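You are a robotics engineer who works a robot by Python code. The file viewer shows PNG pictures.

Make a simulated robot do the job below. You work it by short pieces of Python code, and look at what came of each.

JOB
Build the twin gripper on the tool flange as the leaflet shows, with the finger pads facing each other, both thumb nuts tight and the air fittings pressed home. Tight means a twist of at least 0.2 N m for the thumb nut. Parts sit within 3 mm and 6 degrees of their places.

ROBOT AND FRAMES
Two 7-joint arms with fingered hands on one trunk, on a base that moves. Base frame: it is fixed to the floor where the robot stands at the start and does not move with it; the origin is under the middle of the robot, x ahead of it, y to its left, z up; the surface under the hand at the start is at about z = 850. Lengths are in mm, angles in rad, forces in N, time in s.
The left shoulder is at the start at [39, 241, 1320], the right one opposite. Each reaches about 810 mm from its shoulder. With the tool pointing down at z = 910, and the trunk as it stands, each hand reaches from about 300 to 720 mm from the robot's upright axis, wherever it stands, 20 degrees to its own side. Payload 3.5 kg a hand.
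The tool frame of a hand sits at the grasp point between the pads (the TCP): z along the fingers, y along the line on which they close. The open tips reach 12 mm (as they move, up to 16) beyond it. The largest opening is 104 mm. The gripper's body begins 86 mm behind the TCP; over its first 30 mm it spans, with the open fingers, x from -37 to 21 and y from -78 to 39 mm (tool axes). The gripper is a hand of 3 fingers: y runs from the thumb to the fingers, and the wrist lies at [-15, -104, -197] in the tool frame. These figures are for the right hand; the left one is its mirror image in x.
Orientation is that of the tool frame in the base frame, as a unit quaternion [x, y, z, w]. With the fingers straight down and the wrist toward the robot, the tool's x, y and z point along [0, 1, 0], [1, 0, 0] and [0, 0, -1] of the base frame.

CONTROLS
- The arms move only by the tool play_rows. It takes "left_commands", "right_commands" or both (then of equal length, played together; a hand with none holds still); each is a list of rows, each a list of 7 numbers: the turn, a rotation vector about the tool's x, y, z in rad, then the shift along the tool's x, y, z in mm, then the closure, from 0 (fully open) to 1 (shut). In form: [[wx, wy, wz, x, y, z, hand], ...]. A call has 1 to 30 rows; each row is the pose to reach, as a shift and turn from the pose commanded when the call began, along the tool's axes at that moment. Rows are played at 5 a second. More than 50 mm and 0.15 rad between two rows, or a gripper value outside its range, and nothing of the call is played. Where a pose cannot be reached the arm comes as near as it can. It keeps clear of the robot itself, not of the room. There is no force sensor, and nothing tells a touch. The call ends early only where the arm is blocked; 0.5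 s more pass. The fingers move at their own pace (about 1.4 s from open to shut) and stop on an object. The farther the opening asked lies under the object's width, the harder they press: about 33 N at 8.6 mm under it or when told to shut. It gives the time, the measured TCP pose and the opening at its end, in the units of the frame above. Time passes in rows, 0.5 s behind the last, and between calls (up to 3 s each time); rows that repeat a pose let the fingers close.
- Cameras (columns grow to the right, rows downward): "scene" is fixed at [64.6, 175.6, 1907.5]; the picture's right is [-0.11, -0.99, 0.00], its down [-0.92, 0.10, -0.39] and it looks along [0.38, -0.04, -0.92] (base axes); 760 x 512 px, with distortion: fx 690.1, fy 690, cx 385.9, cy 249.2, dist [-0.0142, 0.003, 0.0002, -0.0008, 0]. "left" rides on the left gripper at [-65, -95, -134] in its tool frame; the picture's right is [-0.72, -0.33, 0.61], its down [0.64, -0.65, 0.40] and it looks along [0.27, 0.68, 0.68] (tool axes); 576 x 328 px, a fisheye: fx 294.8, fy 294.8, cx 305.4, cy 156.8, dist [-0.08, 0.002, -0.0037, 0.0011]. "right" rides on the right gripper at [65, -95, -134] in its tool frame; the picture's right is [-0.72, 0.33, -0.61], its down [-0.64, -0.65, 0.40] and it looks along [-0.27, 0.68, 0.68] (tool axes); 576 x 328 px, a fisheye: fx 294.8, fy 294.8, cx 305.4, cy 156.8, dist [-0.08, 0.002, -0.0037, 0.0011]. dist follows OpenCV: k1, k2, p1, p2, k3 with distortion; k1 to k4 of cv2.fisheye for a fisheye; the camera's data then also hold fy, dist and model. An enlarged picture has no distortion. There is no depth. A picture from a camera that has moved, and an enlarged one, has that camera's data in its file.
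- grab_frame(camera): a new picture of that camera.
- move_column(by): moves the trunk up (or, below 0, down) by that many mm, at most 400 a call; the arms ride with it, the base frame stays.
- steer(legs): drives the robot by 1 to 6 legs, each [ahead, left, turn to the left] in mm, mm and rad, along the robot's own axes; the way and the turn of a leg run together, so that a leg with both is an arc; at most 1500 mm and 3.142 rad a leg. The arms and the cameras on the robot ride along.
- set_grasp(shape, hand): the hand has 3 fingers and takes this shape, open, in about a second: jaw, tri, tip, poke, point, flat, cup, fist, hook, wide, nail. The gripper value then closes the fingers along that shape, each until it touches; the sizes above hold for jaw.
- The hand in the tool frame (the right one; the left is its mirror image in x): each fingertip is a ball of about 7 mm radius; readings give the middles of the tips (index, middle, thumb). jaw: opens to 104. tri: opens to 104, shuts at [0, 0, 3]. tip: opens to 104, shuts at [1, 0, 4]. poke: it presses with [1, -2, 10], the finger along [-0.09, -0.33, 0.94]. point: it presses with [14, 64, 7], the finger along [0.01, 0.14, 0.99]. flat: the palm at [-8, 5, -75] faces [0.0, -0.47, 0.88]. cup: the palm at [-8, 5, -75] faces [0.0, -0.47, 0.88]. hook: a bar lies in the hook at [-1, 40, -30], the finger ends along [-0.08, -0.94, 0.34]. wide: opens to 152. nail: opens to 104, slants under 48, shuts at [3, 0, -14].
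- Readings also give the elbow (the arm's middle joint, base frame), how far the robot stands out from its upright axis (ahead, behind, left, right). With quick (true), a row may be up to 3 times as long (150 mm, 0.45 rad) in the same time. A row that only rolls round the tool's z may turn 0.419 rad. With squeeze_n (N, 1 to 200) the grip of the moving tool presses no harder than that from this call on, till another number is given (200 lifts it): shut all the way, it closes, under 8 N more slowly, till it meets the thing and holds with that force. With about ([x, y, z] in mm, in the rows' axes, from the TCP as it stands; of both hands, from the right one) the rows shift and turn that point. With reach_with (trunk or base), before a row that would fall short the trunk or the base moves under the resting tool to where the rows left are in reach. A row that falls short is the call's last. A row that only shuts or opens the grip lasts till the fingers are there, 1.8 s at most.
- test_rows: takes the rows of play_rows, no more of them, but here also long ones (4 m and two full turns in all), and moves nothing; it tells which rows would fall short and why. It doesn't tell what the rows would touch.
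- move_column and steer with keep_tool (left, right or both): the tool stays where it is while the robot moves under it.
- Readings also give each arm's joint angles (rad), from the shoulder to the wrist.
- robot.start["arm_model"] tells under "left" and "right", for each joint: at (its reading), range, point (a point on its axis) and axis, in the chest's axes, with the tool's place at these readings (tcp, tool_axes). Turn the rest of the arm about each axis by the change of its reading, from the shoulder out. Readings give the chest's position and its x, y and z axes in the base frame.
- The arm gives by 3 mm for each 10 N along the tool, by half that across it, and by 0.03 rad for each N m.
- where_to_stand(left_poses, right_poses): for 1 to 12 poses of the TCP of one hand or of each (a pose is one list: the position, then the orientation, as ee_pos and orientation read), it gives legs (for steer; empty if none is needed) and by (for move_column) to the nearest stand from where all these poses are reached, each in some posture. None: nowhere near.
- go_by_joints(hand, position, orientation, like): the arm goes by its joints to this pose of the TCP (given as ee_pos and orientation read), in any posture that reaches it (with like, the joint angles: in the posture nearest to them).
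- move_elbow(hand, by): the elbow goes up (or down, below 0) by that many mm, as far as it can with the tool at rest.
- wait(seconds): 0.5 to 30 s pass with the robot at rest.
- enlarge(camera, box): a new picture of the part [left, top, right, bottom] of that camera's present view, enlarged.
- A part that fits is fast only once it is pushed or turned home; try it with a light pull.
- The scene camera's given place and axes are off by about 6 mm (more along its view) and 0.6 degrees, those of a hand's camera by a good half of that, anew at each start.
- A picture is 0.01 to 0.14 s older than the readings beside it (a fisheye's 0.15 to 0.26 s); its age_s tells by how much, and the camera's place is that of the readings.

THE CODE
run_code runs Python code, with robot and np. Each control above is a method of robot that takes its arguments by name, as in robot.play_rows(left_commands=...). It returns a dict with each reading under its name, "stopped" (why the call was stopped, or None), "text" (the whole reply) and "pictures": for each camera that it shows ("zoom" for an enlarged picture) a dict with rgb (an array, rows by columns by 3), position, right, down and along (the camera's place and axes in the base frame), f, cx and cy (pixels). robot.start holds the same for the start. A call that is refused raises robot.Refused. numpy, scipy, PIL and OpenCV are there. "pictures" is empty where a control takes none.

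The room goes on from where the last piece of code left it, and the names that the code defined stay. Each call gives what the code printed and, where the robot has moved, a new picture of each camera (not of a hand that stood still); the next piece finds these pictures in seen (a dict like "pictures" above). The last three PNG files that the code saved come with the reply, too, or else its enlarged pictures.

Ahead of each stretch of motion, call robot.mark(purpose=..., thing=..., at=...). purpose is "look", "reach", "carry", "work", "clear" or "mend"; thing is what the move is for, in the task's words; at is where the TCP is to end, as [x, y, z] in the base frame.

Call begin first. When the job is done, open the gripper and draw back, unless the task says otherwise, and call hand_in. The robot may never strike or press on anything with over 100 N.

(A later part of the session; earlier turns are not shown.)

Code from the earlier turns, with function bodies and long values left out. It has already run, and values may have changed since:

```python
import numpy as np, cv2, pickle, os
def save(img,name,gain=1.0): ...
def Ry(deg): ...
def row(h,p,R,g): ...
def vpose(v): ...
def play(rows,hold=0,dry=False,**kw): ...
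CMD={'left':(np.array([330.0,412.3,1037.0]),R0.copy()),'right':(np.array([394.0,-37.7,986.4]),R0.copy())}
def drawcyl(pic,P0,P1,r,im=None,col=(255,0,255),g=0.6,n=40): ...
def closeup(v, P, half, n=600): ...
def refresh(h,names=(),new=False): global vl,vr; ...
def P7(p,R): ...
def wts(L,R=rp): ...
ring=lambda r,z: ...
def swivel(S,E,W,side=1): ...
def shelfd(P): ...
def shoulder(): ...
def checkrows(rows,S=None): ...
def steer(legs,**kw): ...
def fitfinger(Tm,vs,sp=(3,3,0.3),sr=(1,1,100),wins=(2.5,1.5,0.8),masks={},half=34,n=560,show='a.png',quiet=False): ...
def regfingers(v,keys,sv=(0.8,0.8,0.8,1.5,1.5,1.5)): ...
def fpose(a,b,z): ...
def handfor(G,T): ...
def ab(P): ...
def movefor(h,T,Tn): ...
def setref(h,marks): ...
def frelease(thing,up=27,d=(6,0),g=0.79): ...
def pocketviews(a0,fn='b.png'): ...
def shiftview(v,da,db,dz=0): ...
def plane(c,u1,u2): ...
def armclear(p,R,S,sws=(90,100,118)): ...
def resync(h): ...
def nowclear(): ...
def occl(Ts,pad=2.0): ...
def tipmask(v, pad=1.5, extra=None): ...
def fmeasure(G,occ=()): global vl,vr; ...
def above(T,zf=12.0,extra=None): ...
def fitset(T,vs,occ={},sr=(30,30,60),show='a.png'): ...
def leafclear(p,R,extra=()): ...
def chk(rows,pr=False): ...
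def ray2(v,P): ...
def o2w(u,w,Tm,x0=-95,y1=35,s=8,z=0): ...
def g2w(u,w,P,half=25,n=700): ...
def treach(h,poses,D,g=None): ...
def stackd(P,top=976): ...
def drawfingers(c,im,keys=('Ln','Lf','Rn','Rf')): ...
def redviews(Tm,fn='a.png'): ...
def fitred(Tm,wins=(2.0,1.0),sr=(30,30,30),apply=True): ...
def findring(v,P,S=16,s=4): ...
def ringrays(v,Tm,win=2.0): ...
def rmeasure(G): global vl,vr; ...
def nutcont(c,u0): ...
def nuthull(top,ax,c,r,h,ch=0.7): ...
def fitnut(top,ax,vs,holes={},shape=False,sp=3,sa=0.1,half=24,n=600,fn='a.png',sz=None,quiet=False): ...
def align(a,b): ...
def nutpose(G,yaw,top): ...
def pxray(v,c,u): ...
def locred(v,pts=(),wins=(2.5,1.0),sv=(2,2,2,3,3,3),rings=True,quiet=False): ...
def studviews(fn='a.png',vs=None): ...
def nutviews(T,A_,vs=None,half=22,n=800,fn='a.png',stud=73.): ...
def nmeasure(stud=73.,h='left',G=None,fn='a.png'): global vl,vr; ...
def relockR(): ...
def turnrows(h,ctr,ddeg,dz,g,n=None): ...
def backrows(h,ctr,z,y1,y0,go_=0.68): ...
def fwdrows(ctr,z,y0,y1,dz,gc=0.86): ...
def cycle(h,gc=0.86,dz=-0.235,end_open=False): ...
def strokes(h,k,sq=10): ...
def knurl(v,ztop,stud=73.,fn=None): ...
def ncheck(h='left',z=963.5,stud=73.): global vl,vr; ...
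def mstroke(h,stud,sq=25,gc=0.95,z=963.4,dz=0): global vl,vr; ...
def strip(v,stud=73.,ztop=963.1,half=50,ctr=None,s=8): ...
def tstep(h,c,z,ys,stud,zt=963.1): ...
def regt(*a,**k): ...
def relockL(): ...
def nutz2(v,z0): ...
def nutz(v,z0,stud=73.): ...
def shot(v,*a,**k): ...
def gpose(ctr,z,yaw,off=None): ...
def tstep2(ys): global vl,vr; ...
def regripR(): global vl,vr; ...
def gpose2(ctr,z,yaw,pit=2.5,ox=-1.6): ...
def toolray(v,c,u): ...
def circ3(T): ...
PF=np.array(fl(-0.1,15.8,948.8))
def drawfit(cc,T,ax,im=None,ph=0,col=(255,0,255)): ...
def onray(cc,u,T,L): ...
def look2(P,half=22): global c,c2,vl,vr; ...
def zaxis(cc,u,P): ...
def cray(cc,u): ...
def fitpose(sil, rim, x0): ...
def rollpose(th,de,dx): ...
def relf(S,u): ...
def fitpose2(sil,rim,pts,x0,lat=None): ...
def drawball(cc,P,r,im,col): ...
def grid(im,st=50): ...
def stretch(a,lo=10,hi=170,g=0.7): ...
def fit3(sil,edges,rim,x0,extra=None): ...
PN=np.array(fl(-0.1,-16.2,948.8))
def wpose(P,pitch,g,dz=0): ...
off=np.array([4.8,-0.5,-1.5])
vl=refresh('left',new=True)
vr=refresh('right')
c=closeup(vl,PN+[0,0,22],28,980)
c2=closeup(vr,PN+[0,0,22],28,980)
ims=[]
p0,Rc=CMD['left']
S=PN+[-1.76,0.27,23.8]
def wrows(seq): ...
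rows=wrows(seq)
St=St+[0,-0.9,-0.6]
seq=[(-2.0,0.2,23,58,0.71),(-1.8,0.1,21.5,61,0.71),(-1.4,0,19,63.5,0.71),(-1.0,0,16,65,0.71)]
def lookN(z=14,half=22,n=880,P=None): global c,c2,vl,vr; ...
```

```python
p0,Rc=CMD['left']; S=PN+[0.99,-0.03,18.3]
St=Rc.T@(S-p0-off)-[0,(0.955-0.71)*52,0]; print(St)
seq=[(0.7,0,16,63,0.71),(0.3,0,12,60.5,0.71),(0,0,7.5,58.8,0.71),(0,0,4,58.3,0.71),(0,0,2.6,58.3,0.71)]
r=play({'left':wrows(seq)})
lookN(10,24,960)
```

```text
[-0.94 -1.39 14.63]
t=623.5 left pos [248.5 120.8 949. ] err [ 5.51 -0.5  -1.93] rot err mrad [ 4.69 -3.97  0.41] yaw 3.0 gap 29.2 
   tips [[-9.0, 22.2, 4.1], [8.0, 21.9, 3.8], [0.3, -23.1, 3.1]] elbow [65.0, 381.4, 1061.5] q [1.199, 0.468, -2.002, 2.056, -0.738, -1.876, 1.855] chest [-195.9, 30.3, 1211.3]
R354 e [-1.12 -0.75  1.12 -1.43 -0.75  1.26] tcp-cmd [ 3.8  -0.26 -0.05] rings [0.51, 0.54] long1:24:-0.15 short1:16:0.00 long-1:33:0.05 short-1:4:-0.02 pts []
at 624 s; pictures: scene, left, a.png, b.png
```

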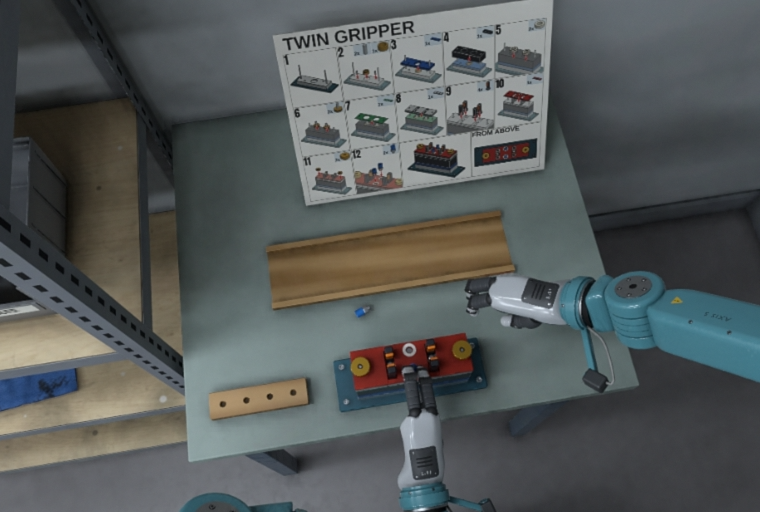

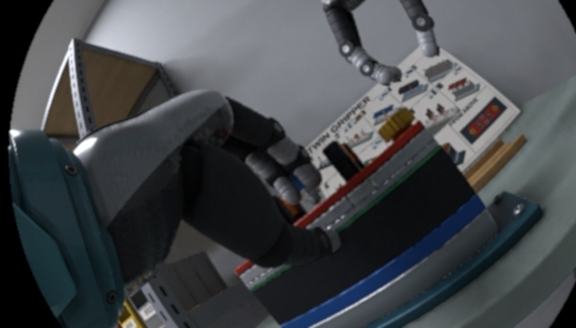

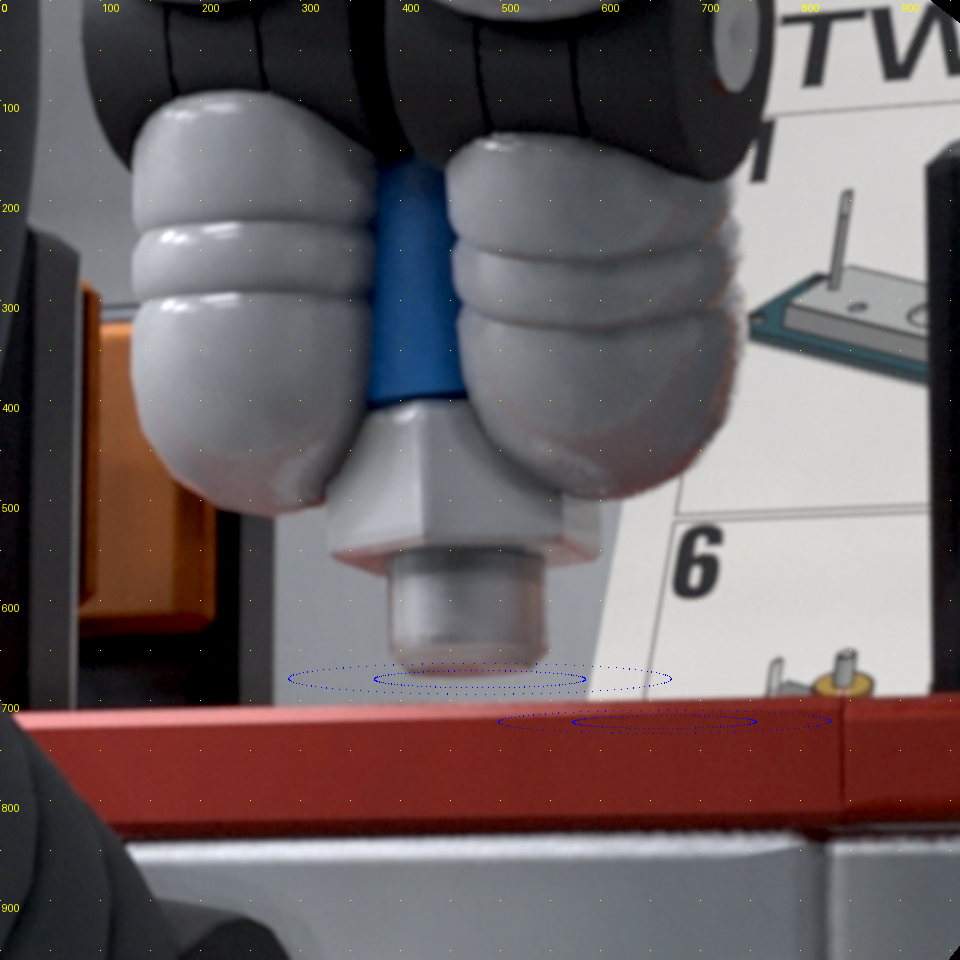

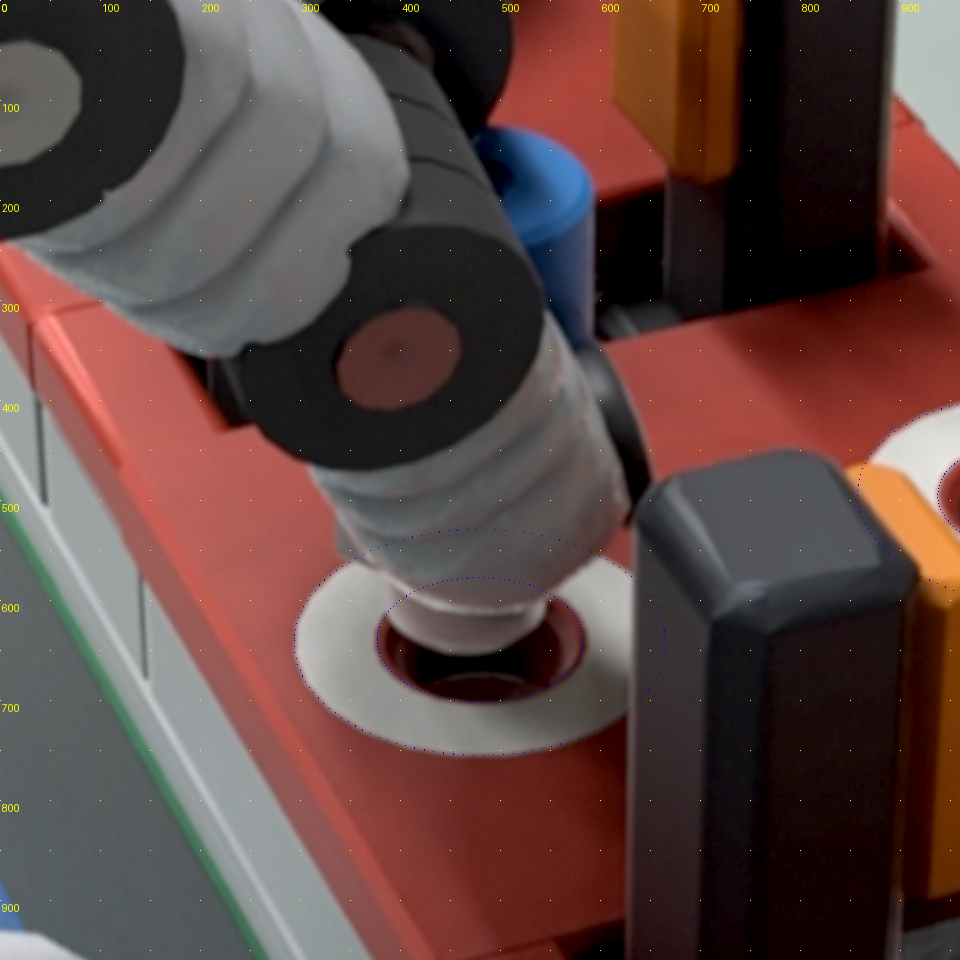

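```python
p0,Rc=CMD['left']
robot.mark(purpose='work',thing='air fitting',at=list(map(float,p0+off+[0.6,0.6,-8.5])))
rows=[(p0+[0.6,0.55,-0.6],Rc,0.71),(p0+[0.6,0.55,-2.2],Rc,0.71),(p0+[0.6,0.55,-4.2],Rc,0.71),(p0+[0.6,0.55,-6.4],Rc,0.71),(p0+[0.6,0.55,-8.4],Rc,0.71)]
r=play({'left':rows})
lookN(8,24,960)
```

```text
t=624.8 left pos [249.5 121.9 941. ] err [ 5.91  0.05 -1.53] rot err mrad [ 3.66 -6.46 -3.47] yaw 3.0 gap 28.6 
   tips [[-9.2, 23.0, 3.4], [9.1, 22.5, 3.9], [0.3, -23.1, 3.1]] elbow [45.5, 392.7, 1036.2] q [1.068, 0.506, -1.869, 2.037, -0.838, -1.782, 1.778] chest [-195.7, 30.1, 1210.4]
R356 e [-1.09 -0.97  1.23 -0.95 -0.7   0.8 ] tcp-cmd [ 3.76 -0.71  0.09] rings [0.53, 0.51] long1:23:-0.15 short1:16:0.00 long-1:29:0.00 short-1:5:-0.10 pts []
at 625 s; pictures: scene, left, a.png, b.png
```

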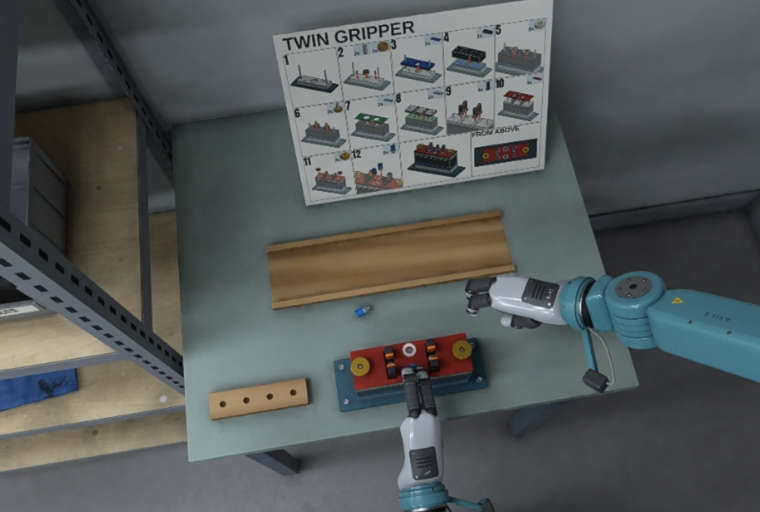

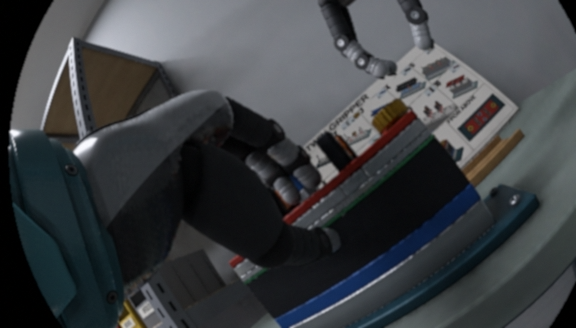

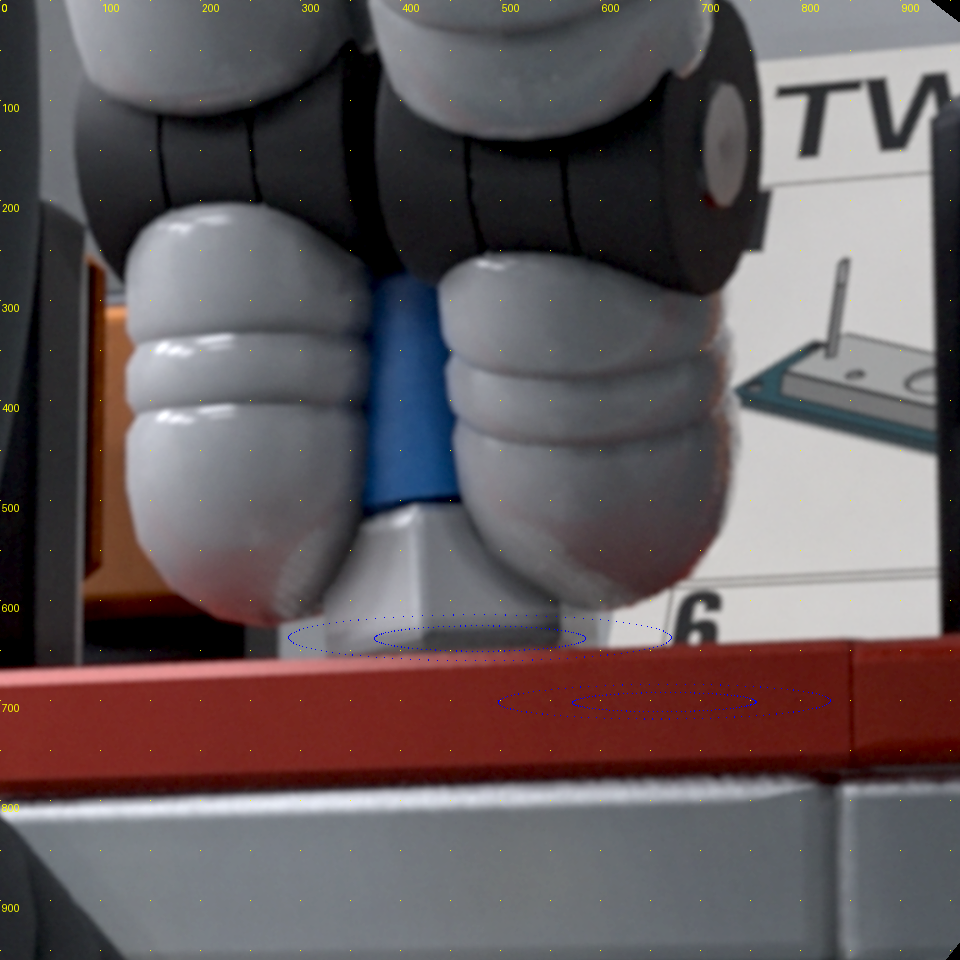

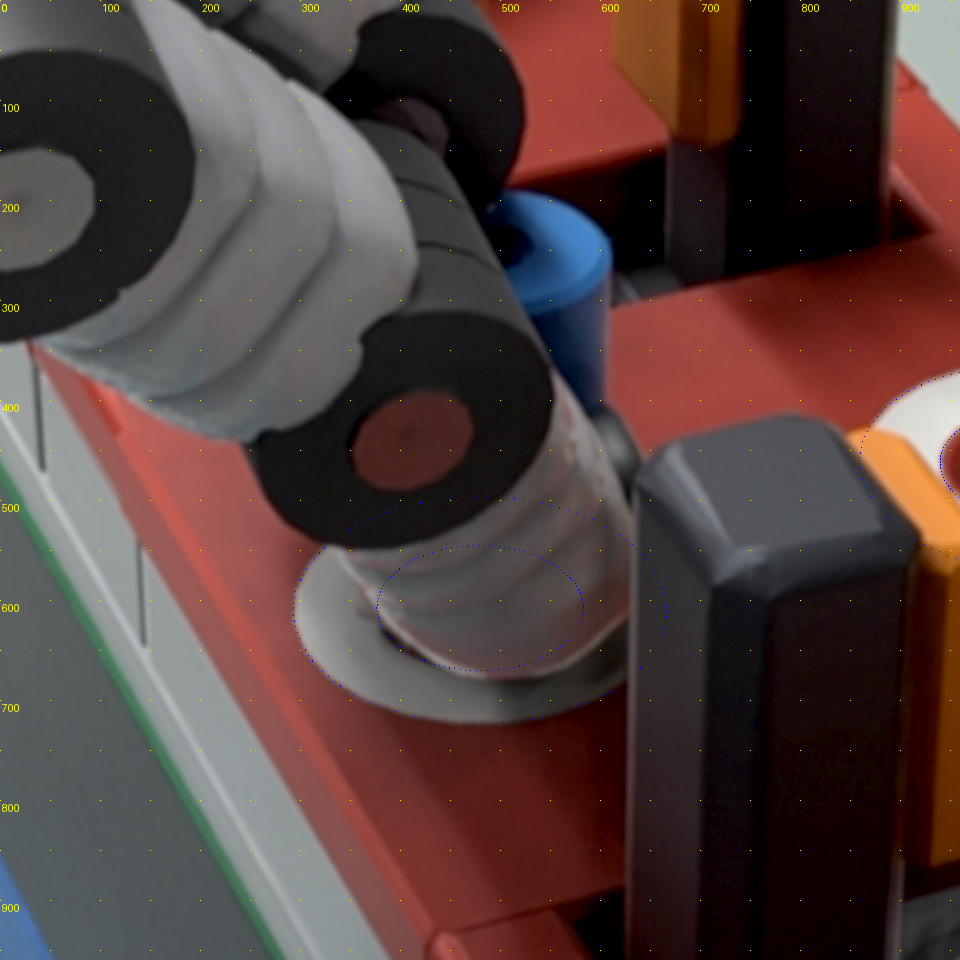

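```python
print(zaxis(c2,(490,251),PN))
cz=closeup(vr,PN+[0,0,20],10,800); cy=closeup(vl,PN+[0,0,3],12,800)
a=drawcyl(cz,PN+[0,0,19.9],PN+[0,0,10],6.0,im=stretch(cz['rgb'],5,190),n=120)
save(np.hstack([grid(stretch(cy['rgb'],5,190)),grid(a)]),'a.png')
print(vpose(vl)[0]-PN)
```

```text
[ 0.46 -0.16 21.7 ]
[-181.28  -74.38  -23.7 ]
at 625 s; pictures: a.png
```

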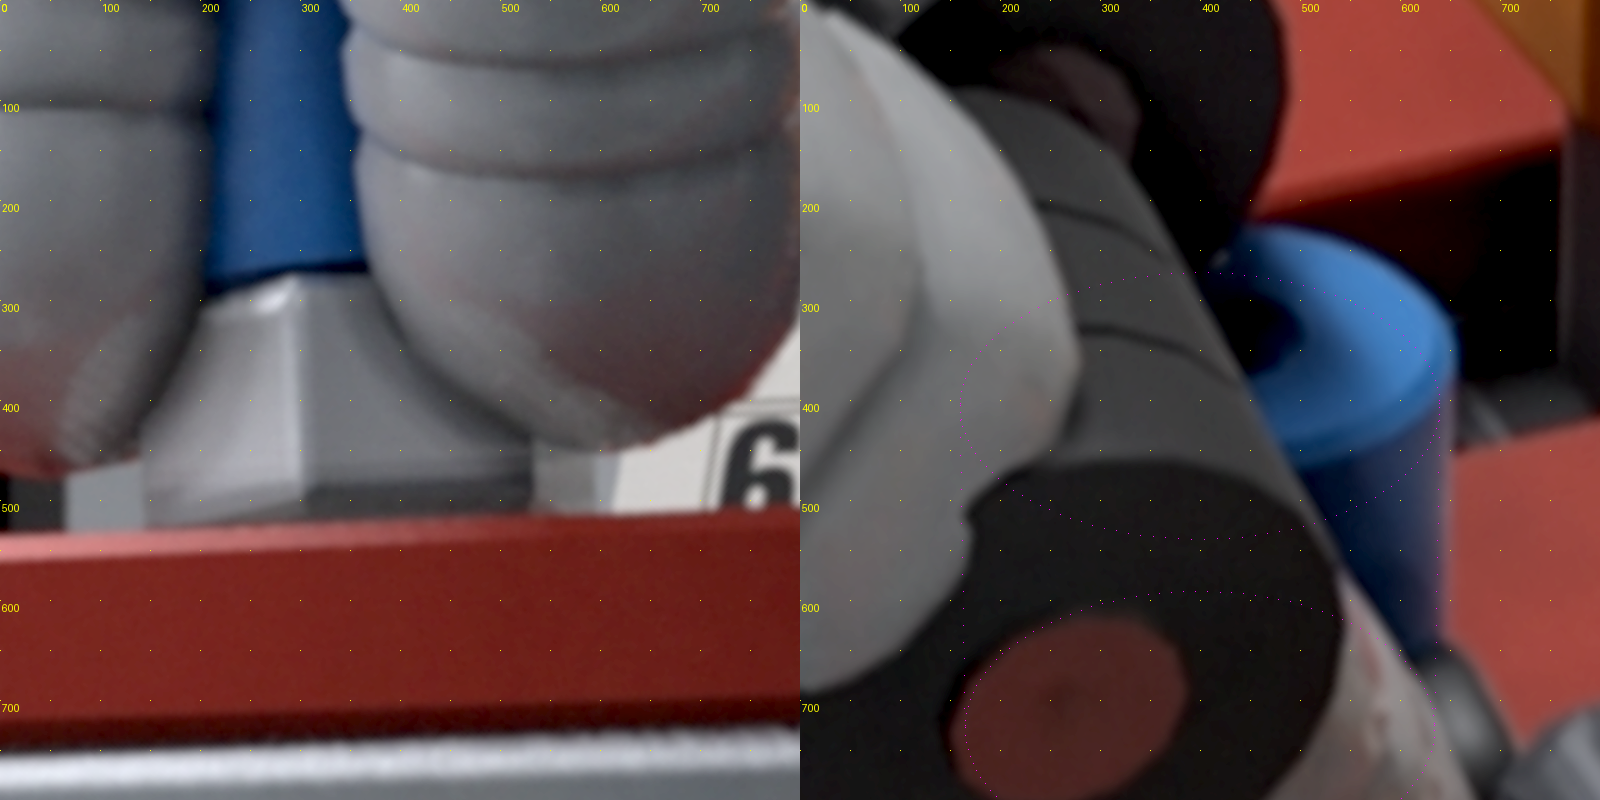

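```python
p0,Rc=CMD['left']
rows=[(p0+[-0.1,0,-1.5],Rc,0.71),(p0+[-0.2,0,-3.0],Rc,0.71),(p0+[-0.2,0,-4.2],Rc,0.71)]
r=play({'left':rows})
def lookT():
    global vl,vr,cz,cy
    vl=refresh('left',new=True); vr=refresh('right'); locred(vr,wins=(2,1.0),quiet=True)
    cz=closeup(vr,PN+[0,0,13],16,800); cy=closeup(vl,PN+[0,0,6],16,800)
    a=drawcyl(cz,PN+[0,0,19.9],PN+[0,0,10],6.0,im=stretch(cz['rgb'],5,190),n=120)
    a=drawcyl(cz,PN,PN+[0,0,0.01],9.5,im=a,col=(0,0,255),n=120)
    save(np.hstack([grid(stretch(cy['rgb'],5,190)),grid(a)]),'a.png')
lookT()
```

```text
t=625.9 left pos [249.1 121.  938.6] err [ 5.71 -0.85  0.27] rot err mrad [  2.49 -14.2   -0.95] yaw 3.0 gap 30.3 
   tips [[-9.2, 23.0, 3.4], [9.0, 24.4, 4.1], [0.3, -23.1, 3.1]] elbow [33.9, 396.2, 1028.5] q [1.012, 0.515, -1.82, 2.019, -0.885, -1.744, 1.759] chest [-196.6, 29.1, 1211.2]
at 626 s; pictures: scene, a.png
```

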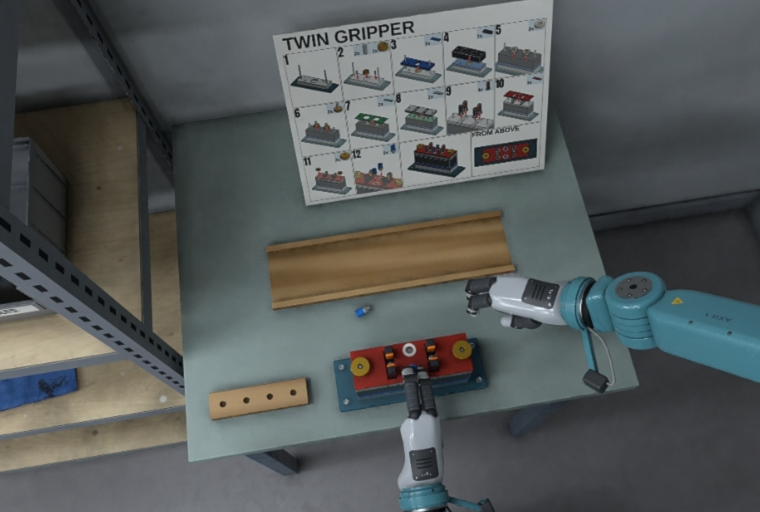

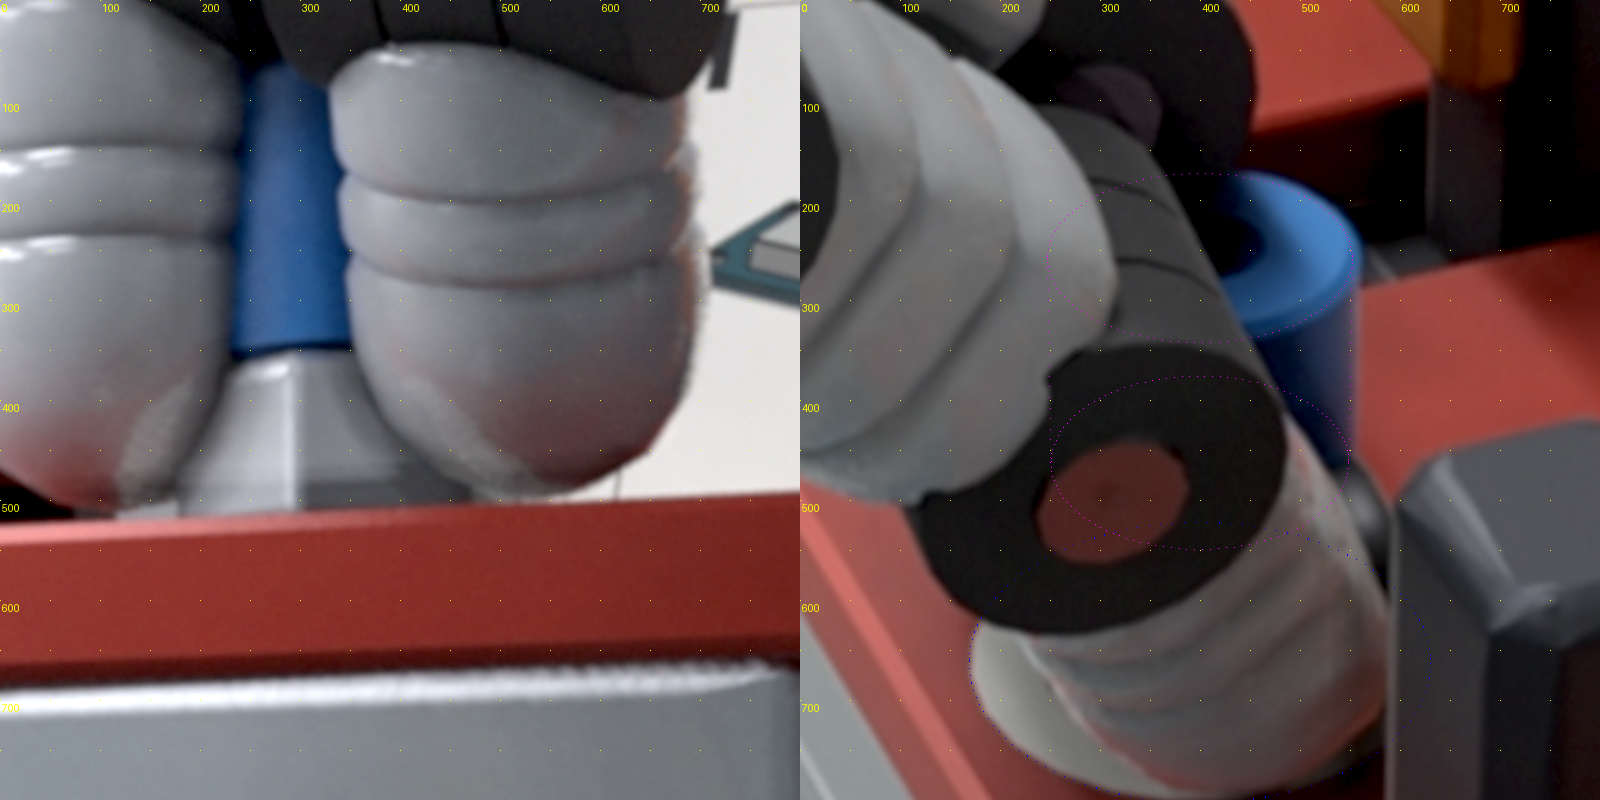

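```python
p0,Rc=CMD['left']; PSEAT=p0+[0,0,2.2]
rows=[(p0+[-0.2,0,-1.6],Rc,0.71),(p0+[-0.4,0,-3.0],Rc,0.71),(p0+[-0.5,0,-4.0],Rc,0.71)]
r=play({'left':rows})
lookT()
```

```text
t=627.1 left pos [248.1 120.7 938.2] err [ 5.21 -1.15  3.87] rot err mrad [  0.67 -23.73   2.75] yaw 3.0 gap 30.2 
   tips [[-9.7, 23.9, 4.4], [9.3, 25.3, 4.4], [0.3, -23.1, 3.1]] elbow [32.5, 395.7, 1028.2] q [1.005, 0.51, -1.82, 2.011, -0.895, -1.747, 1.765] chest [-196.8, 29.2, 1211.2]
at 627 s; pictures: scene, a.png
```

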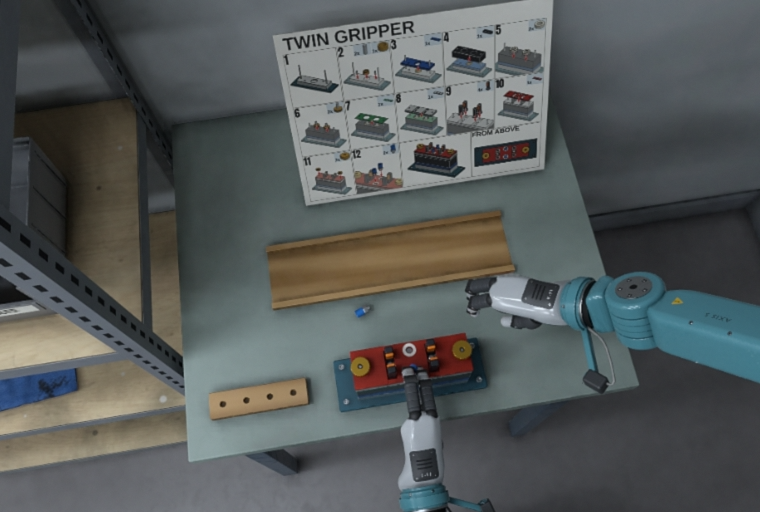

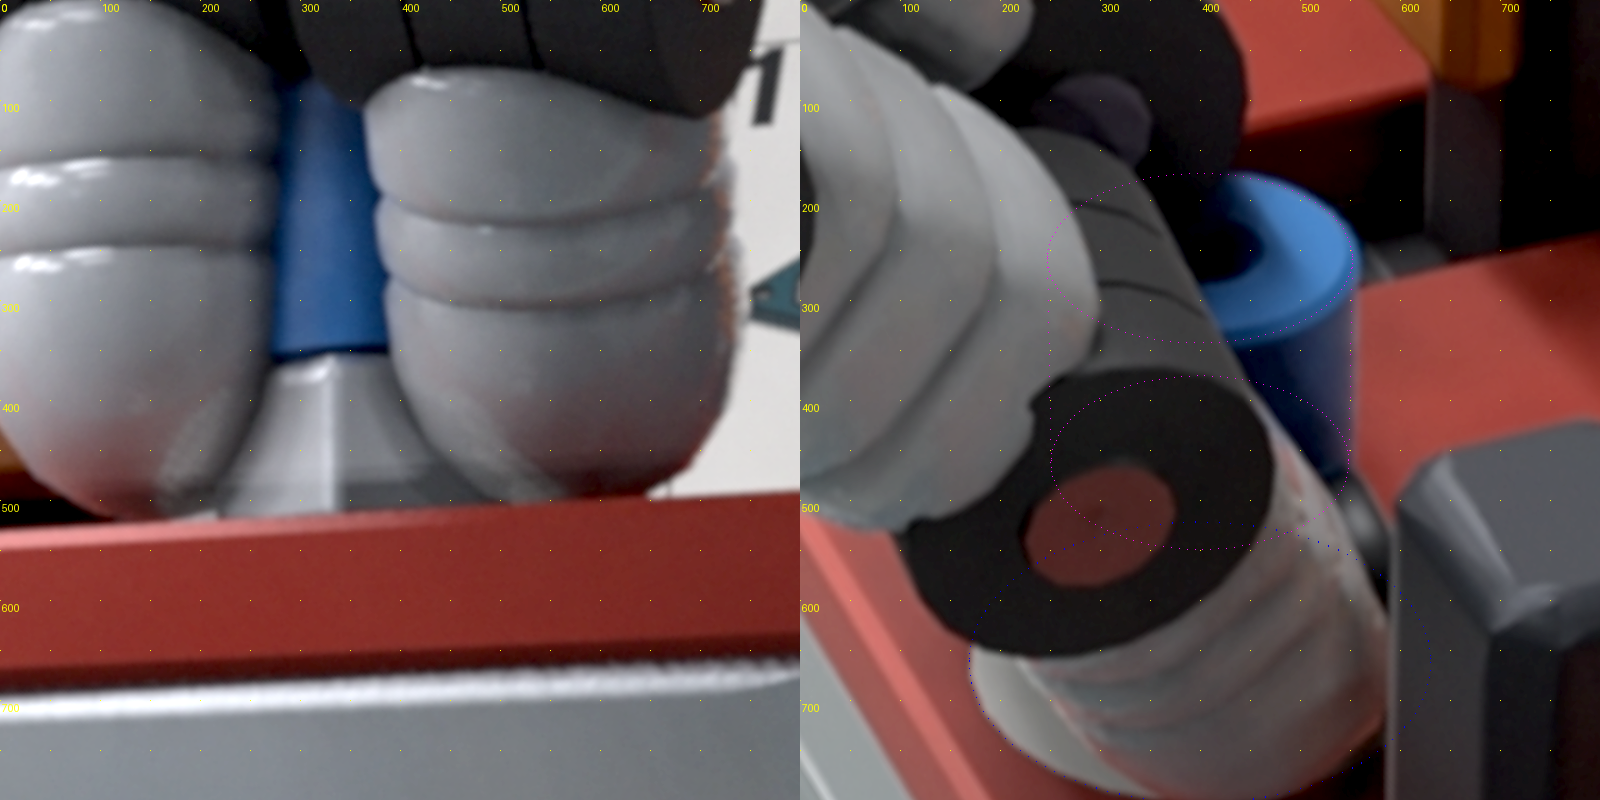

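```python
p0,Rc=CMD['left']
robot.mark(purpose='clear',thing='air fitting',at=list(map(float,p0+off+[-25,0,8])))
bx=-Ry(3)[:,1]
rows=[(p0+bx*1.0+[0,0,0.8],Rc,0.71),(p0+bx*2.2+[0,0,1.8],Rc,0.71),(p0+bx*3.5+[0,0,2.8],Rc,0.71),(p0+bx*4.5+[0,0,3.4],Rc,0.71)]
r=play({'left':rows})
lookT()
```

```text
t=628.4 left pos [248.  121.  940.4] err [ 9.6  -0.61  2.67] rot err mrad [  3.75 -15.4   -0.27] yaw 3.0 gap 28.7 
   tips [[-8.9, 22.5, 3.3], [9.9, 21.6, 4.8], [0.3, -23.1, 3.1]] elbow [34.4, 394.0, 1026.6] q [1.005, 0.513, -1.819, 2.023, -0.89, -1.747, 1.756] chest [-197.0, 29.9, 1210.3]
at 628 s; pictures: scene, a.png
```

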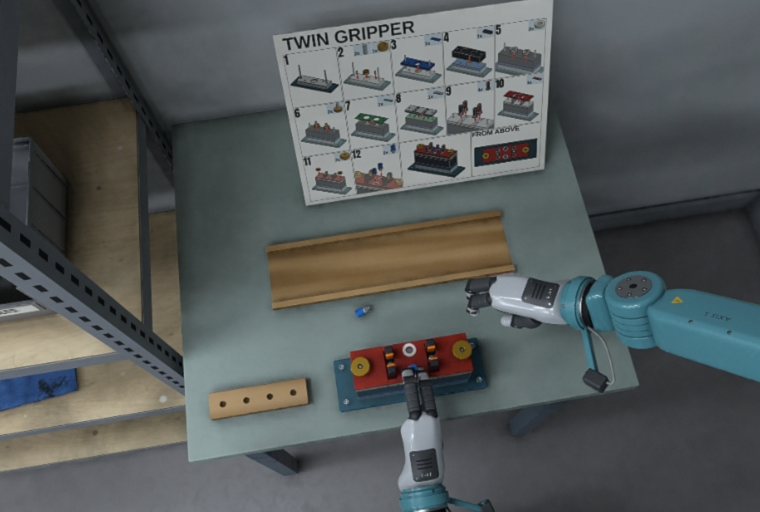

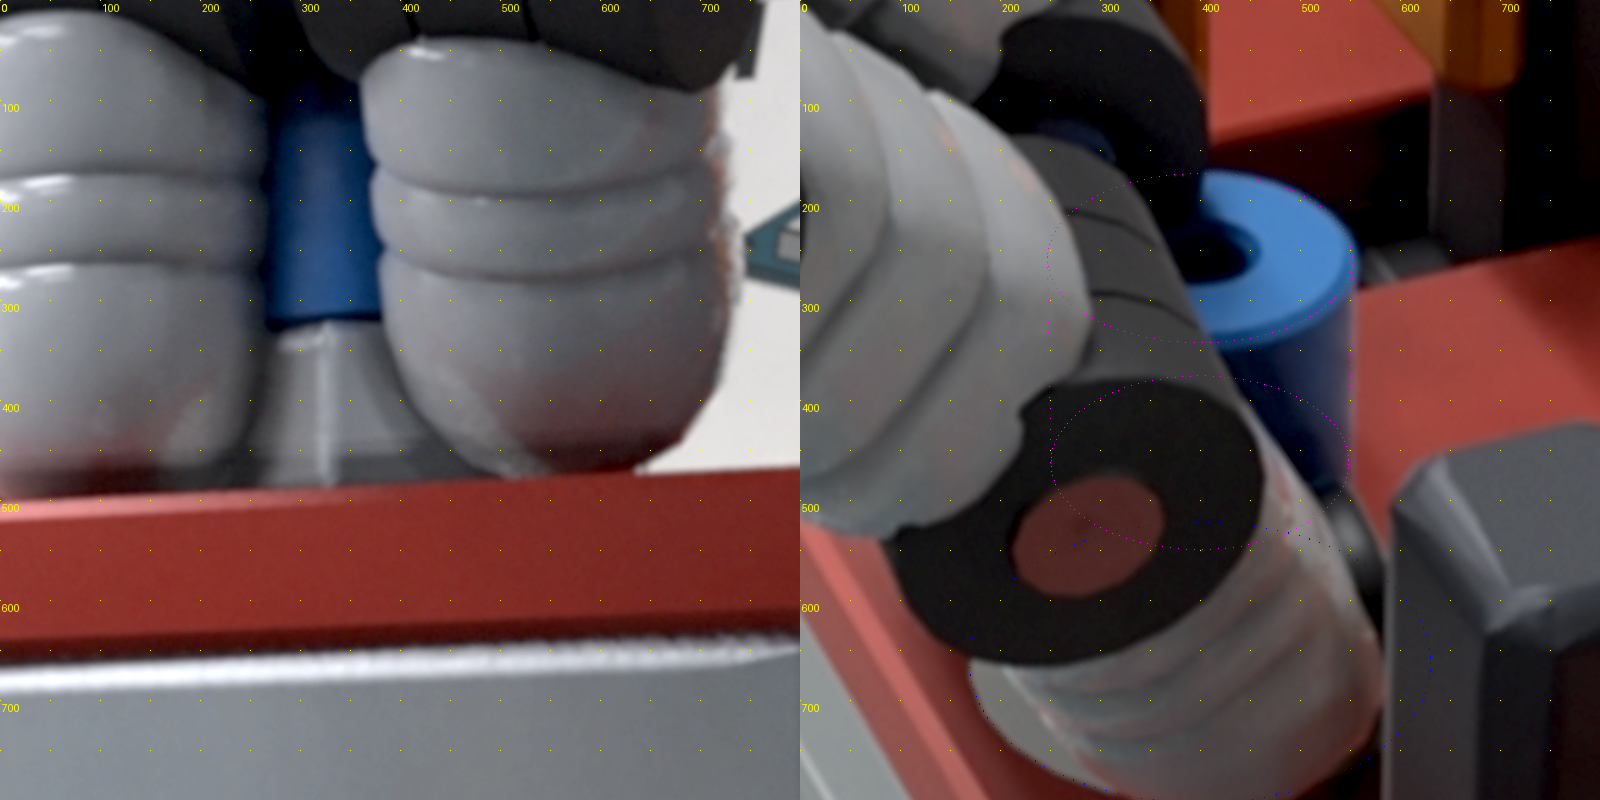

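```python
p0,Rc=CMD['left']
rows=[(p0+bx*1.2+[0,0,0.8],Rc,0.71),(p0+bx*2.4+[0,0,1.5],Rc,0.71),(p0+bx*3.6+[0,0,2.1],Rc,0.71),(p0+bx*4.5+[0,0,2.5],Rc,0.71)]
r=play({'left':rows})
lookT()
```

```text
t=629.8 left pos [247.5 121.1 940.3] err [13.6  -0.28  0.07] rot err mrad [ 5.36 -3.26 -0.86] yaw 3.0 gap 29.1 
   tips [[-9.2, 24.4, 3.6], [9.9, 21.6, 4.8], [0.3, -23.1, 3.1]] elbow [34.7, 396.6, 1025.8] q [1.005, 0.517, -1.813, 2.035, -0.883, -1.747, 1.744] chest [-194.7, 29.0, 1210.1]
at 630 s; pictures: scene, a.png
```

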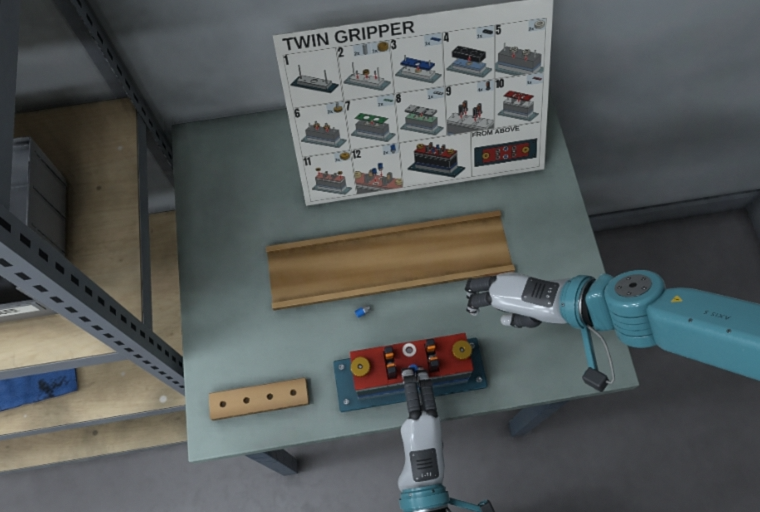

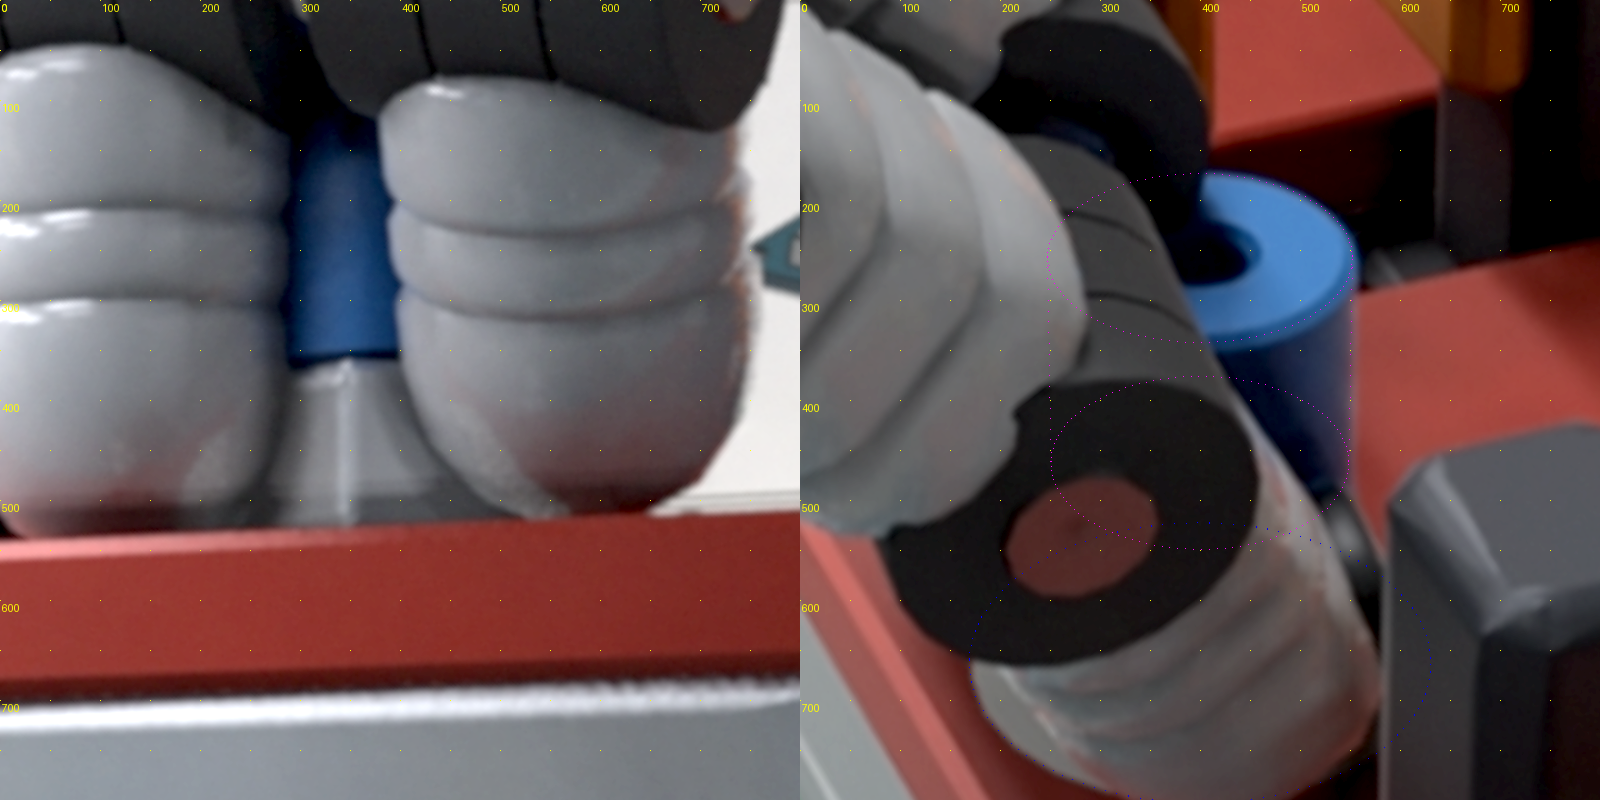

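```python
p0,Rc=CMD['left']
rows=[(p0+[0,-0.2,1.3],Rc,0.71),(p0+[0,-0.4,2.5],Rc,0.71),(p0+[0,-0.5,3.4],Rc,0.71)]
r=play({'left':rows})
lookT()
```

```text
t=630.9 left pos [246.9 120.5 940.3] err [13.   -0.38 -3.33] rot err mrad [ 9.64  1.25 -0.  ] yaw 3.0 gap 29.1 
   tips [[-8.2, 22.8, 4.2], [8.9, 21.7, 3.9], [0.3, -23.1, 3.1]] elbow [32.9, 396.0, 1027.0] q [1.007, 0.52, -1.812, 2.042, -0.876, -1.745, 1.737] chest [-194.6, 28.9, 1211.4]
at 631 s; pictures: scene, a.png
```

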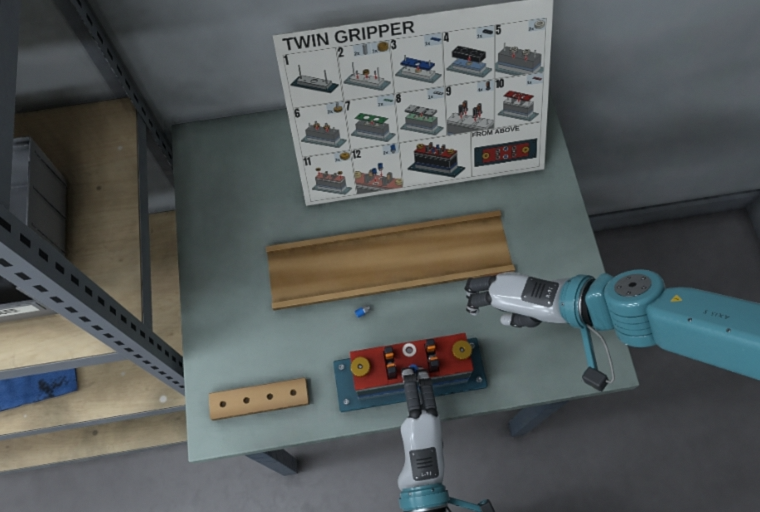

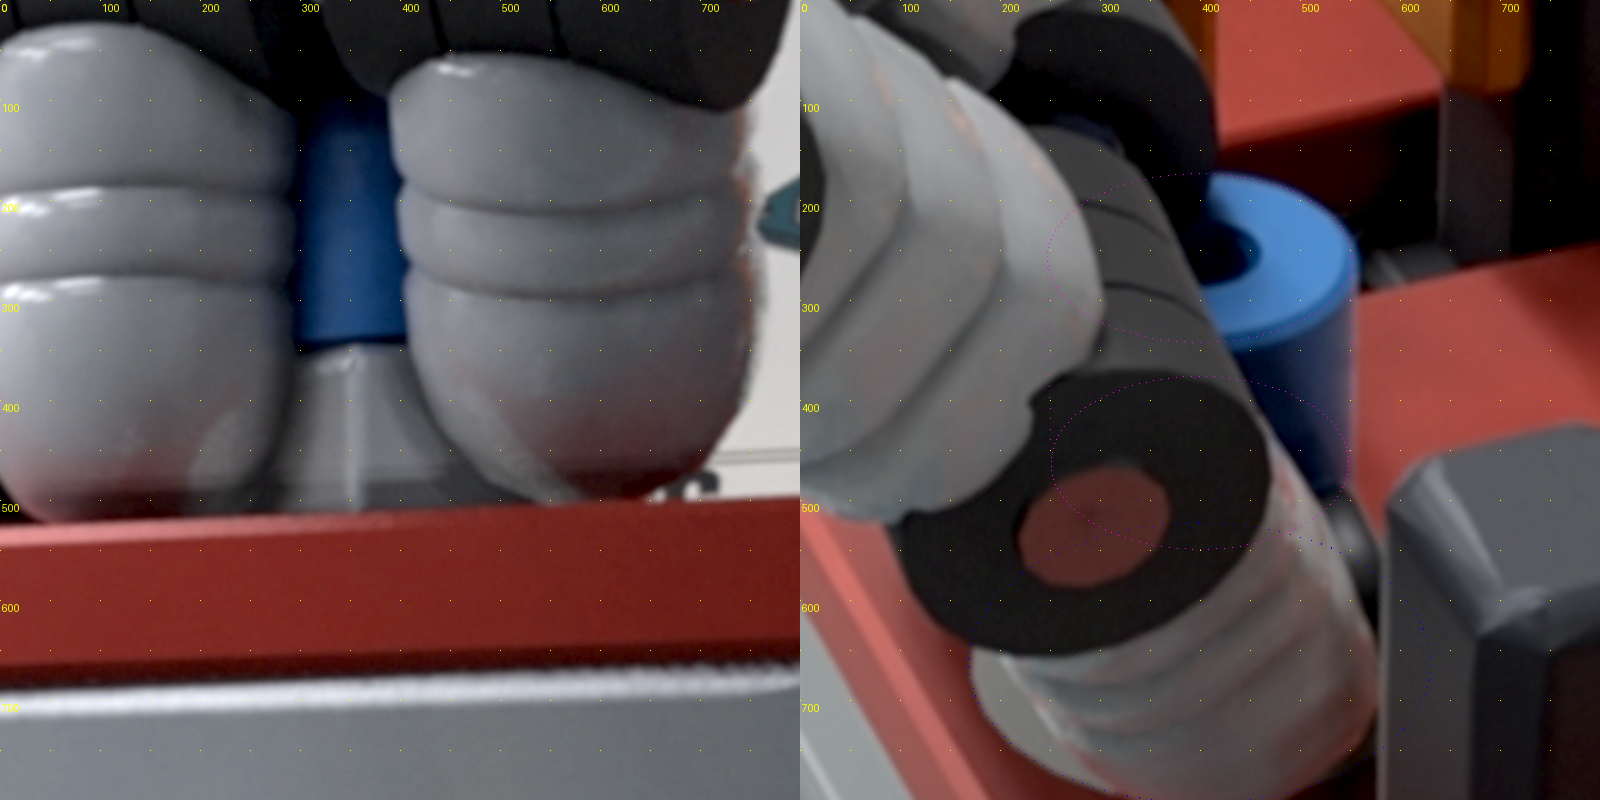

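```python
p0,Rc=CMD['left']
rows=[(p0+bx*1.3+[0,0,0.2],Rc,0.71),(p0+bx*2.6+[0,0,0.5],Rc,0.71),(p0+bx*3.8+[0,0,0.8],Rc,0.71)]
r=play({'left':rows})
lookT()
```

```text
t=632.1 left pos [246.8 121.8 939.3] err [16.69  1.12 -5.13] rot err mrad [11.45  5.69 -0.53] yaw 3.0 gap 29.4 
   tips [[-9.2, 24.4, 4.0], [8.7, 22.3, 4.2], [0.3, -23.1, 3.1]] elbow [25.7, 397.2, 1017.4] q [0.953, 0.531, -1.749, 2.049, -0.908, -1.709, 1.696] chest [-193.6, 29.8, 1210.1]
at 632 s; pictures: scene, a.png
```

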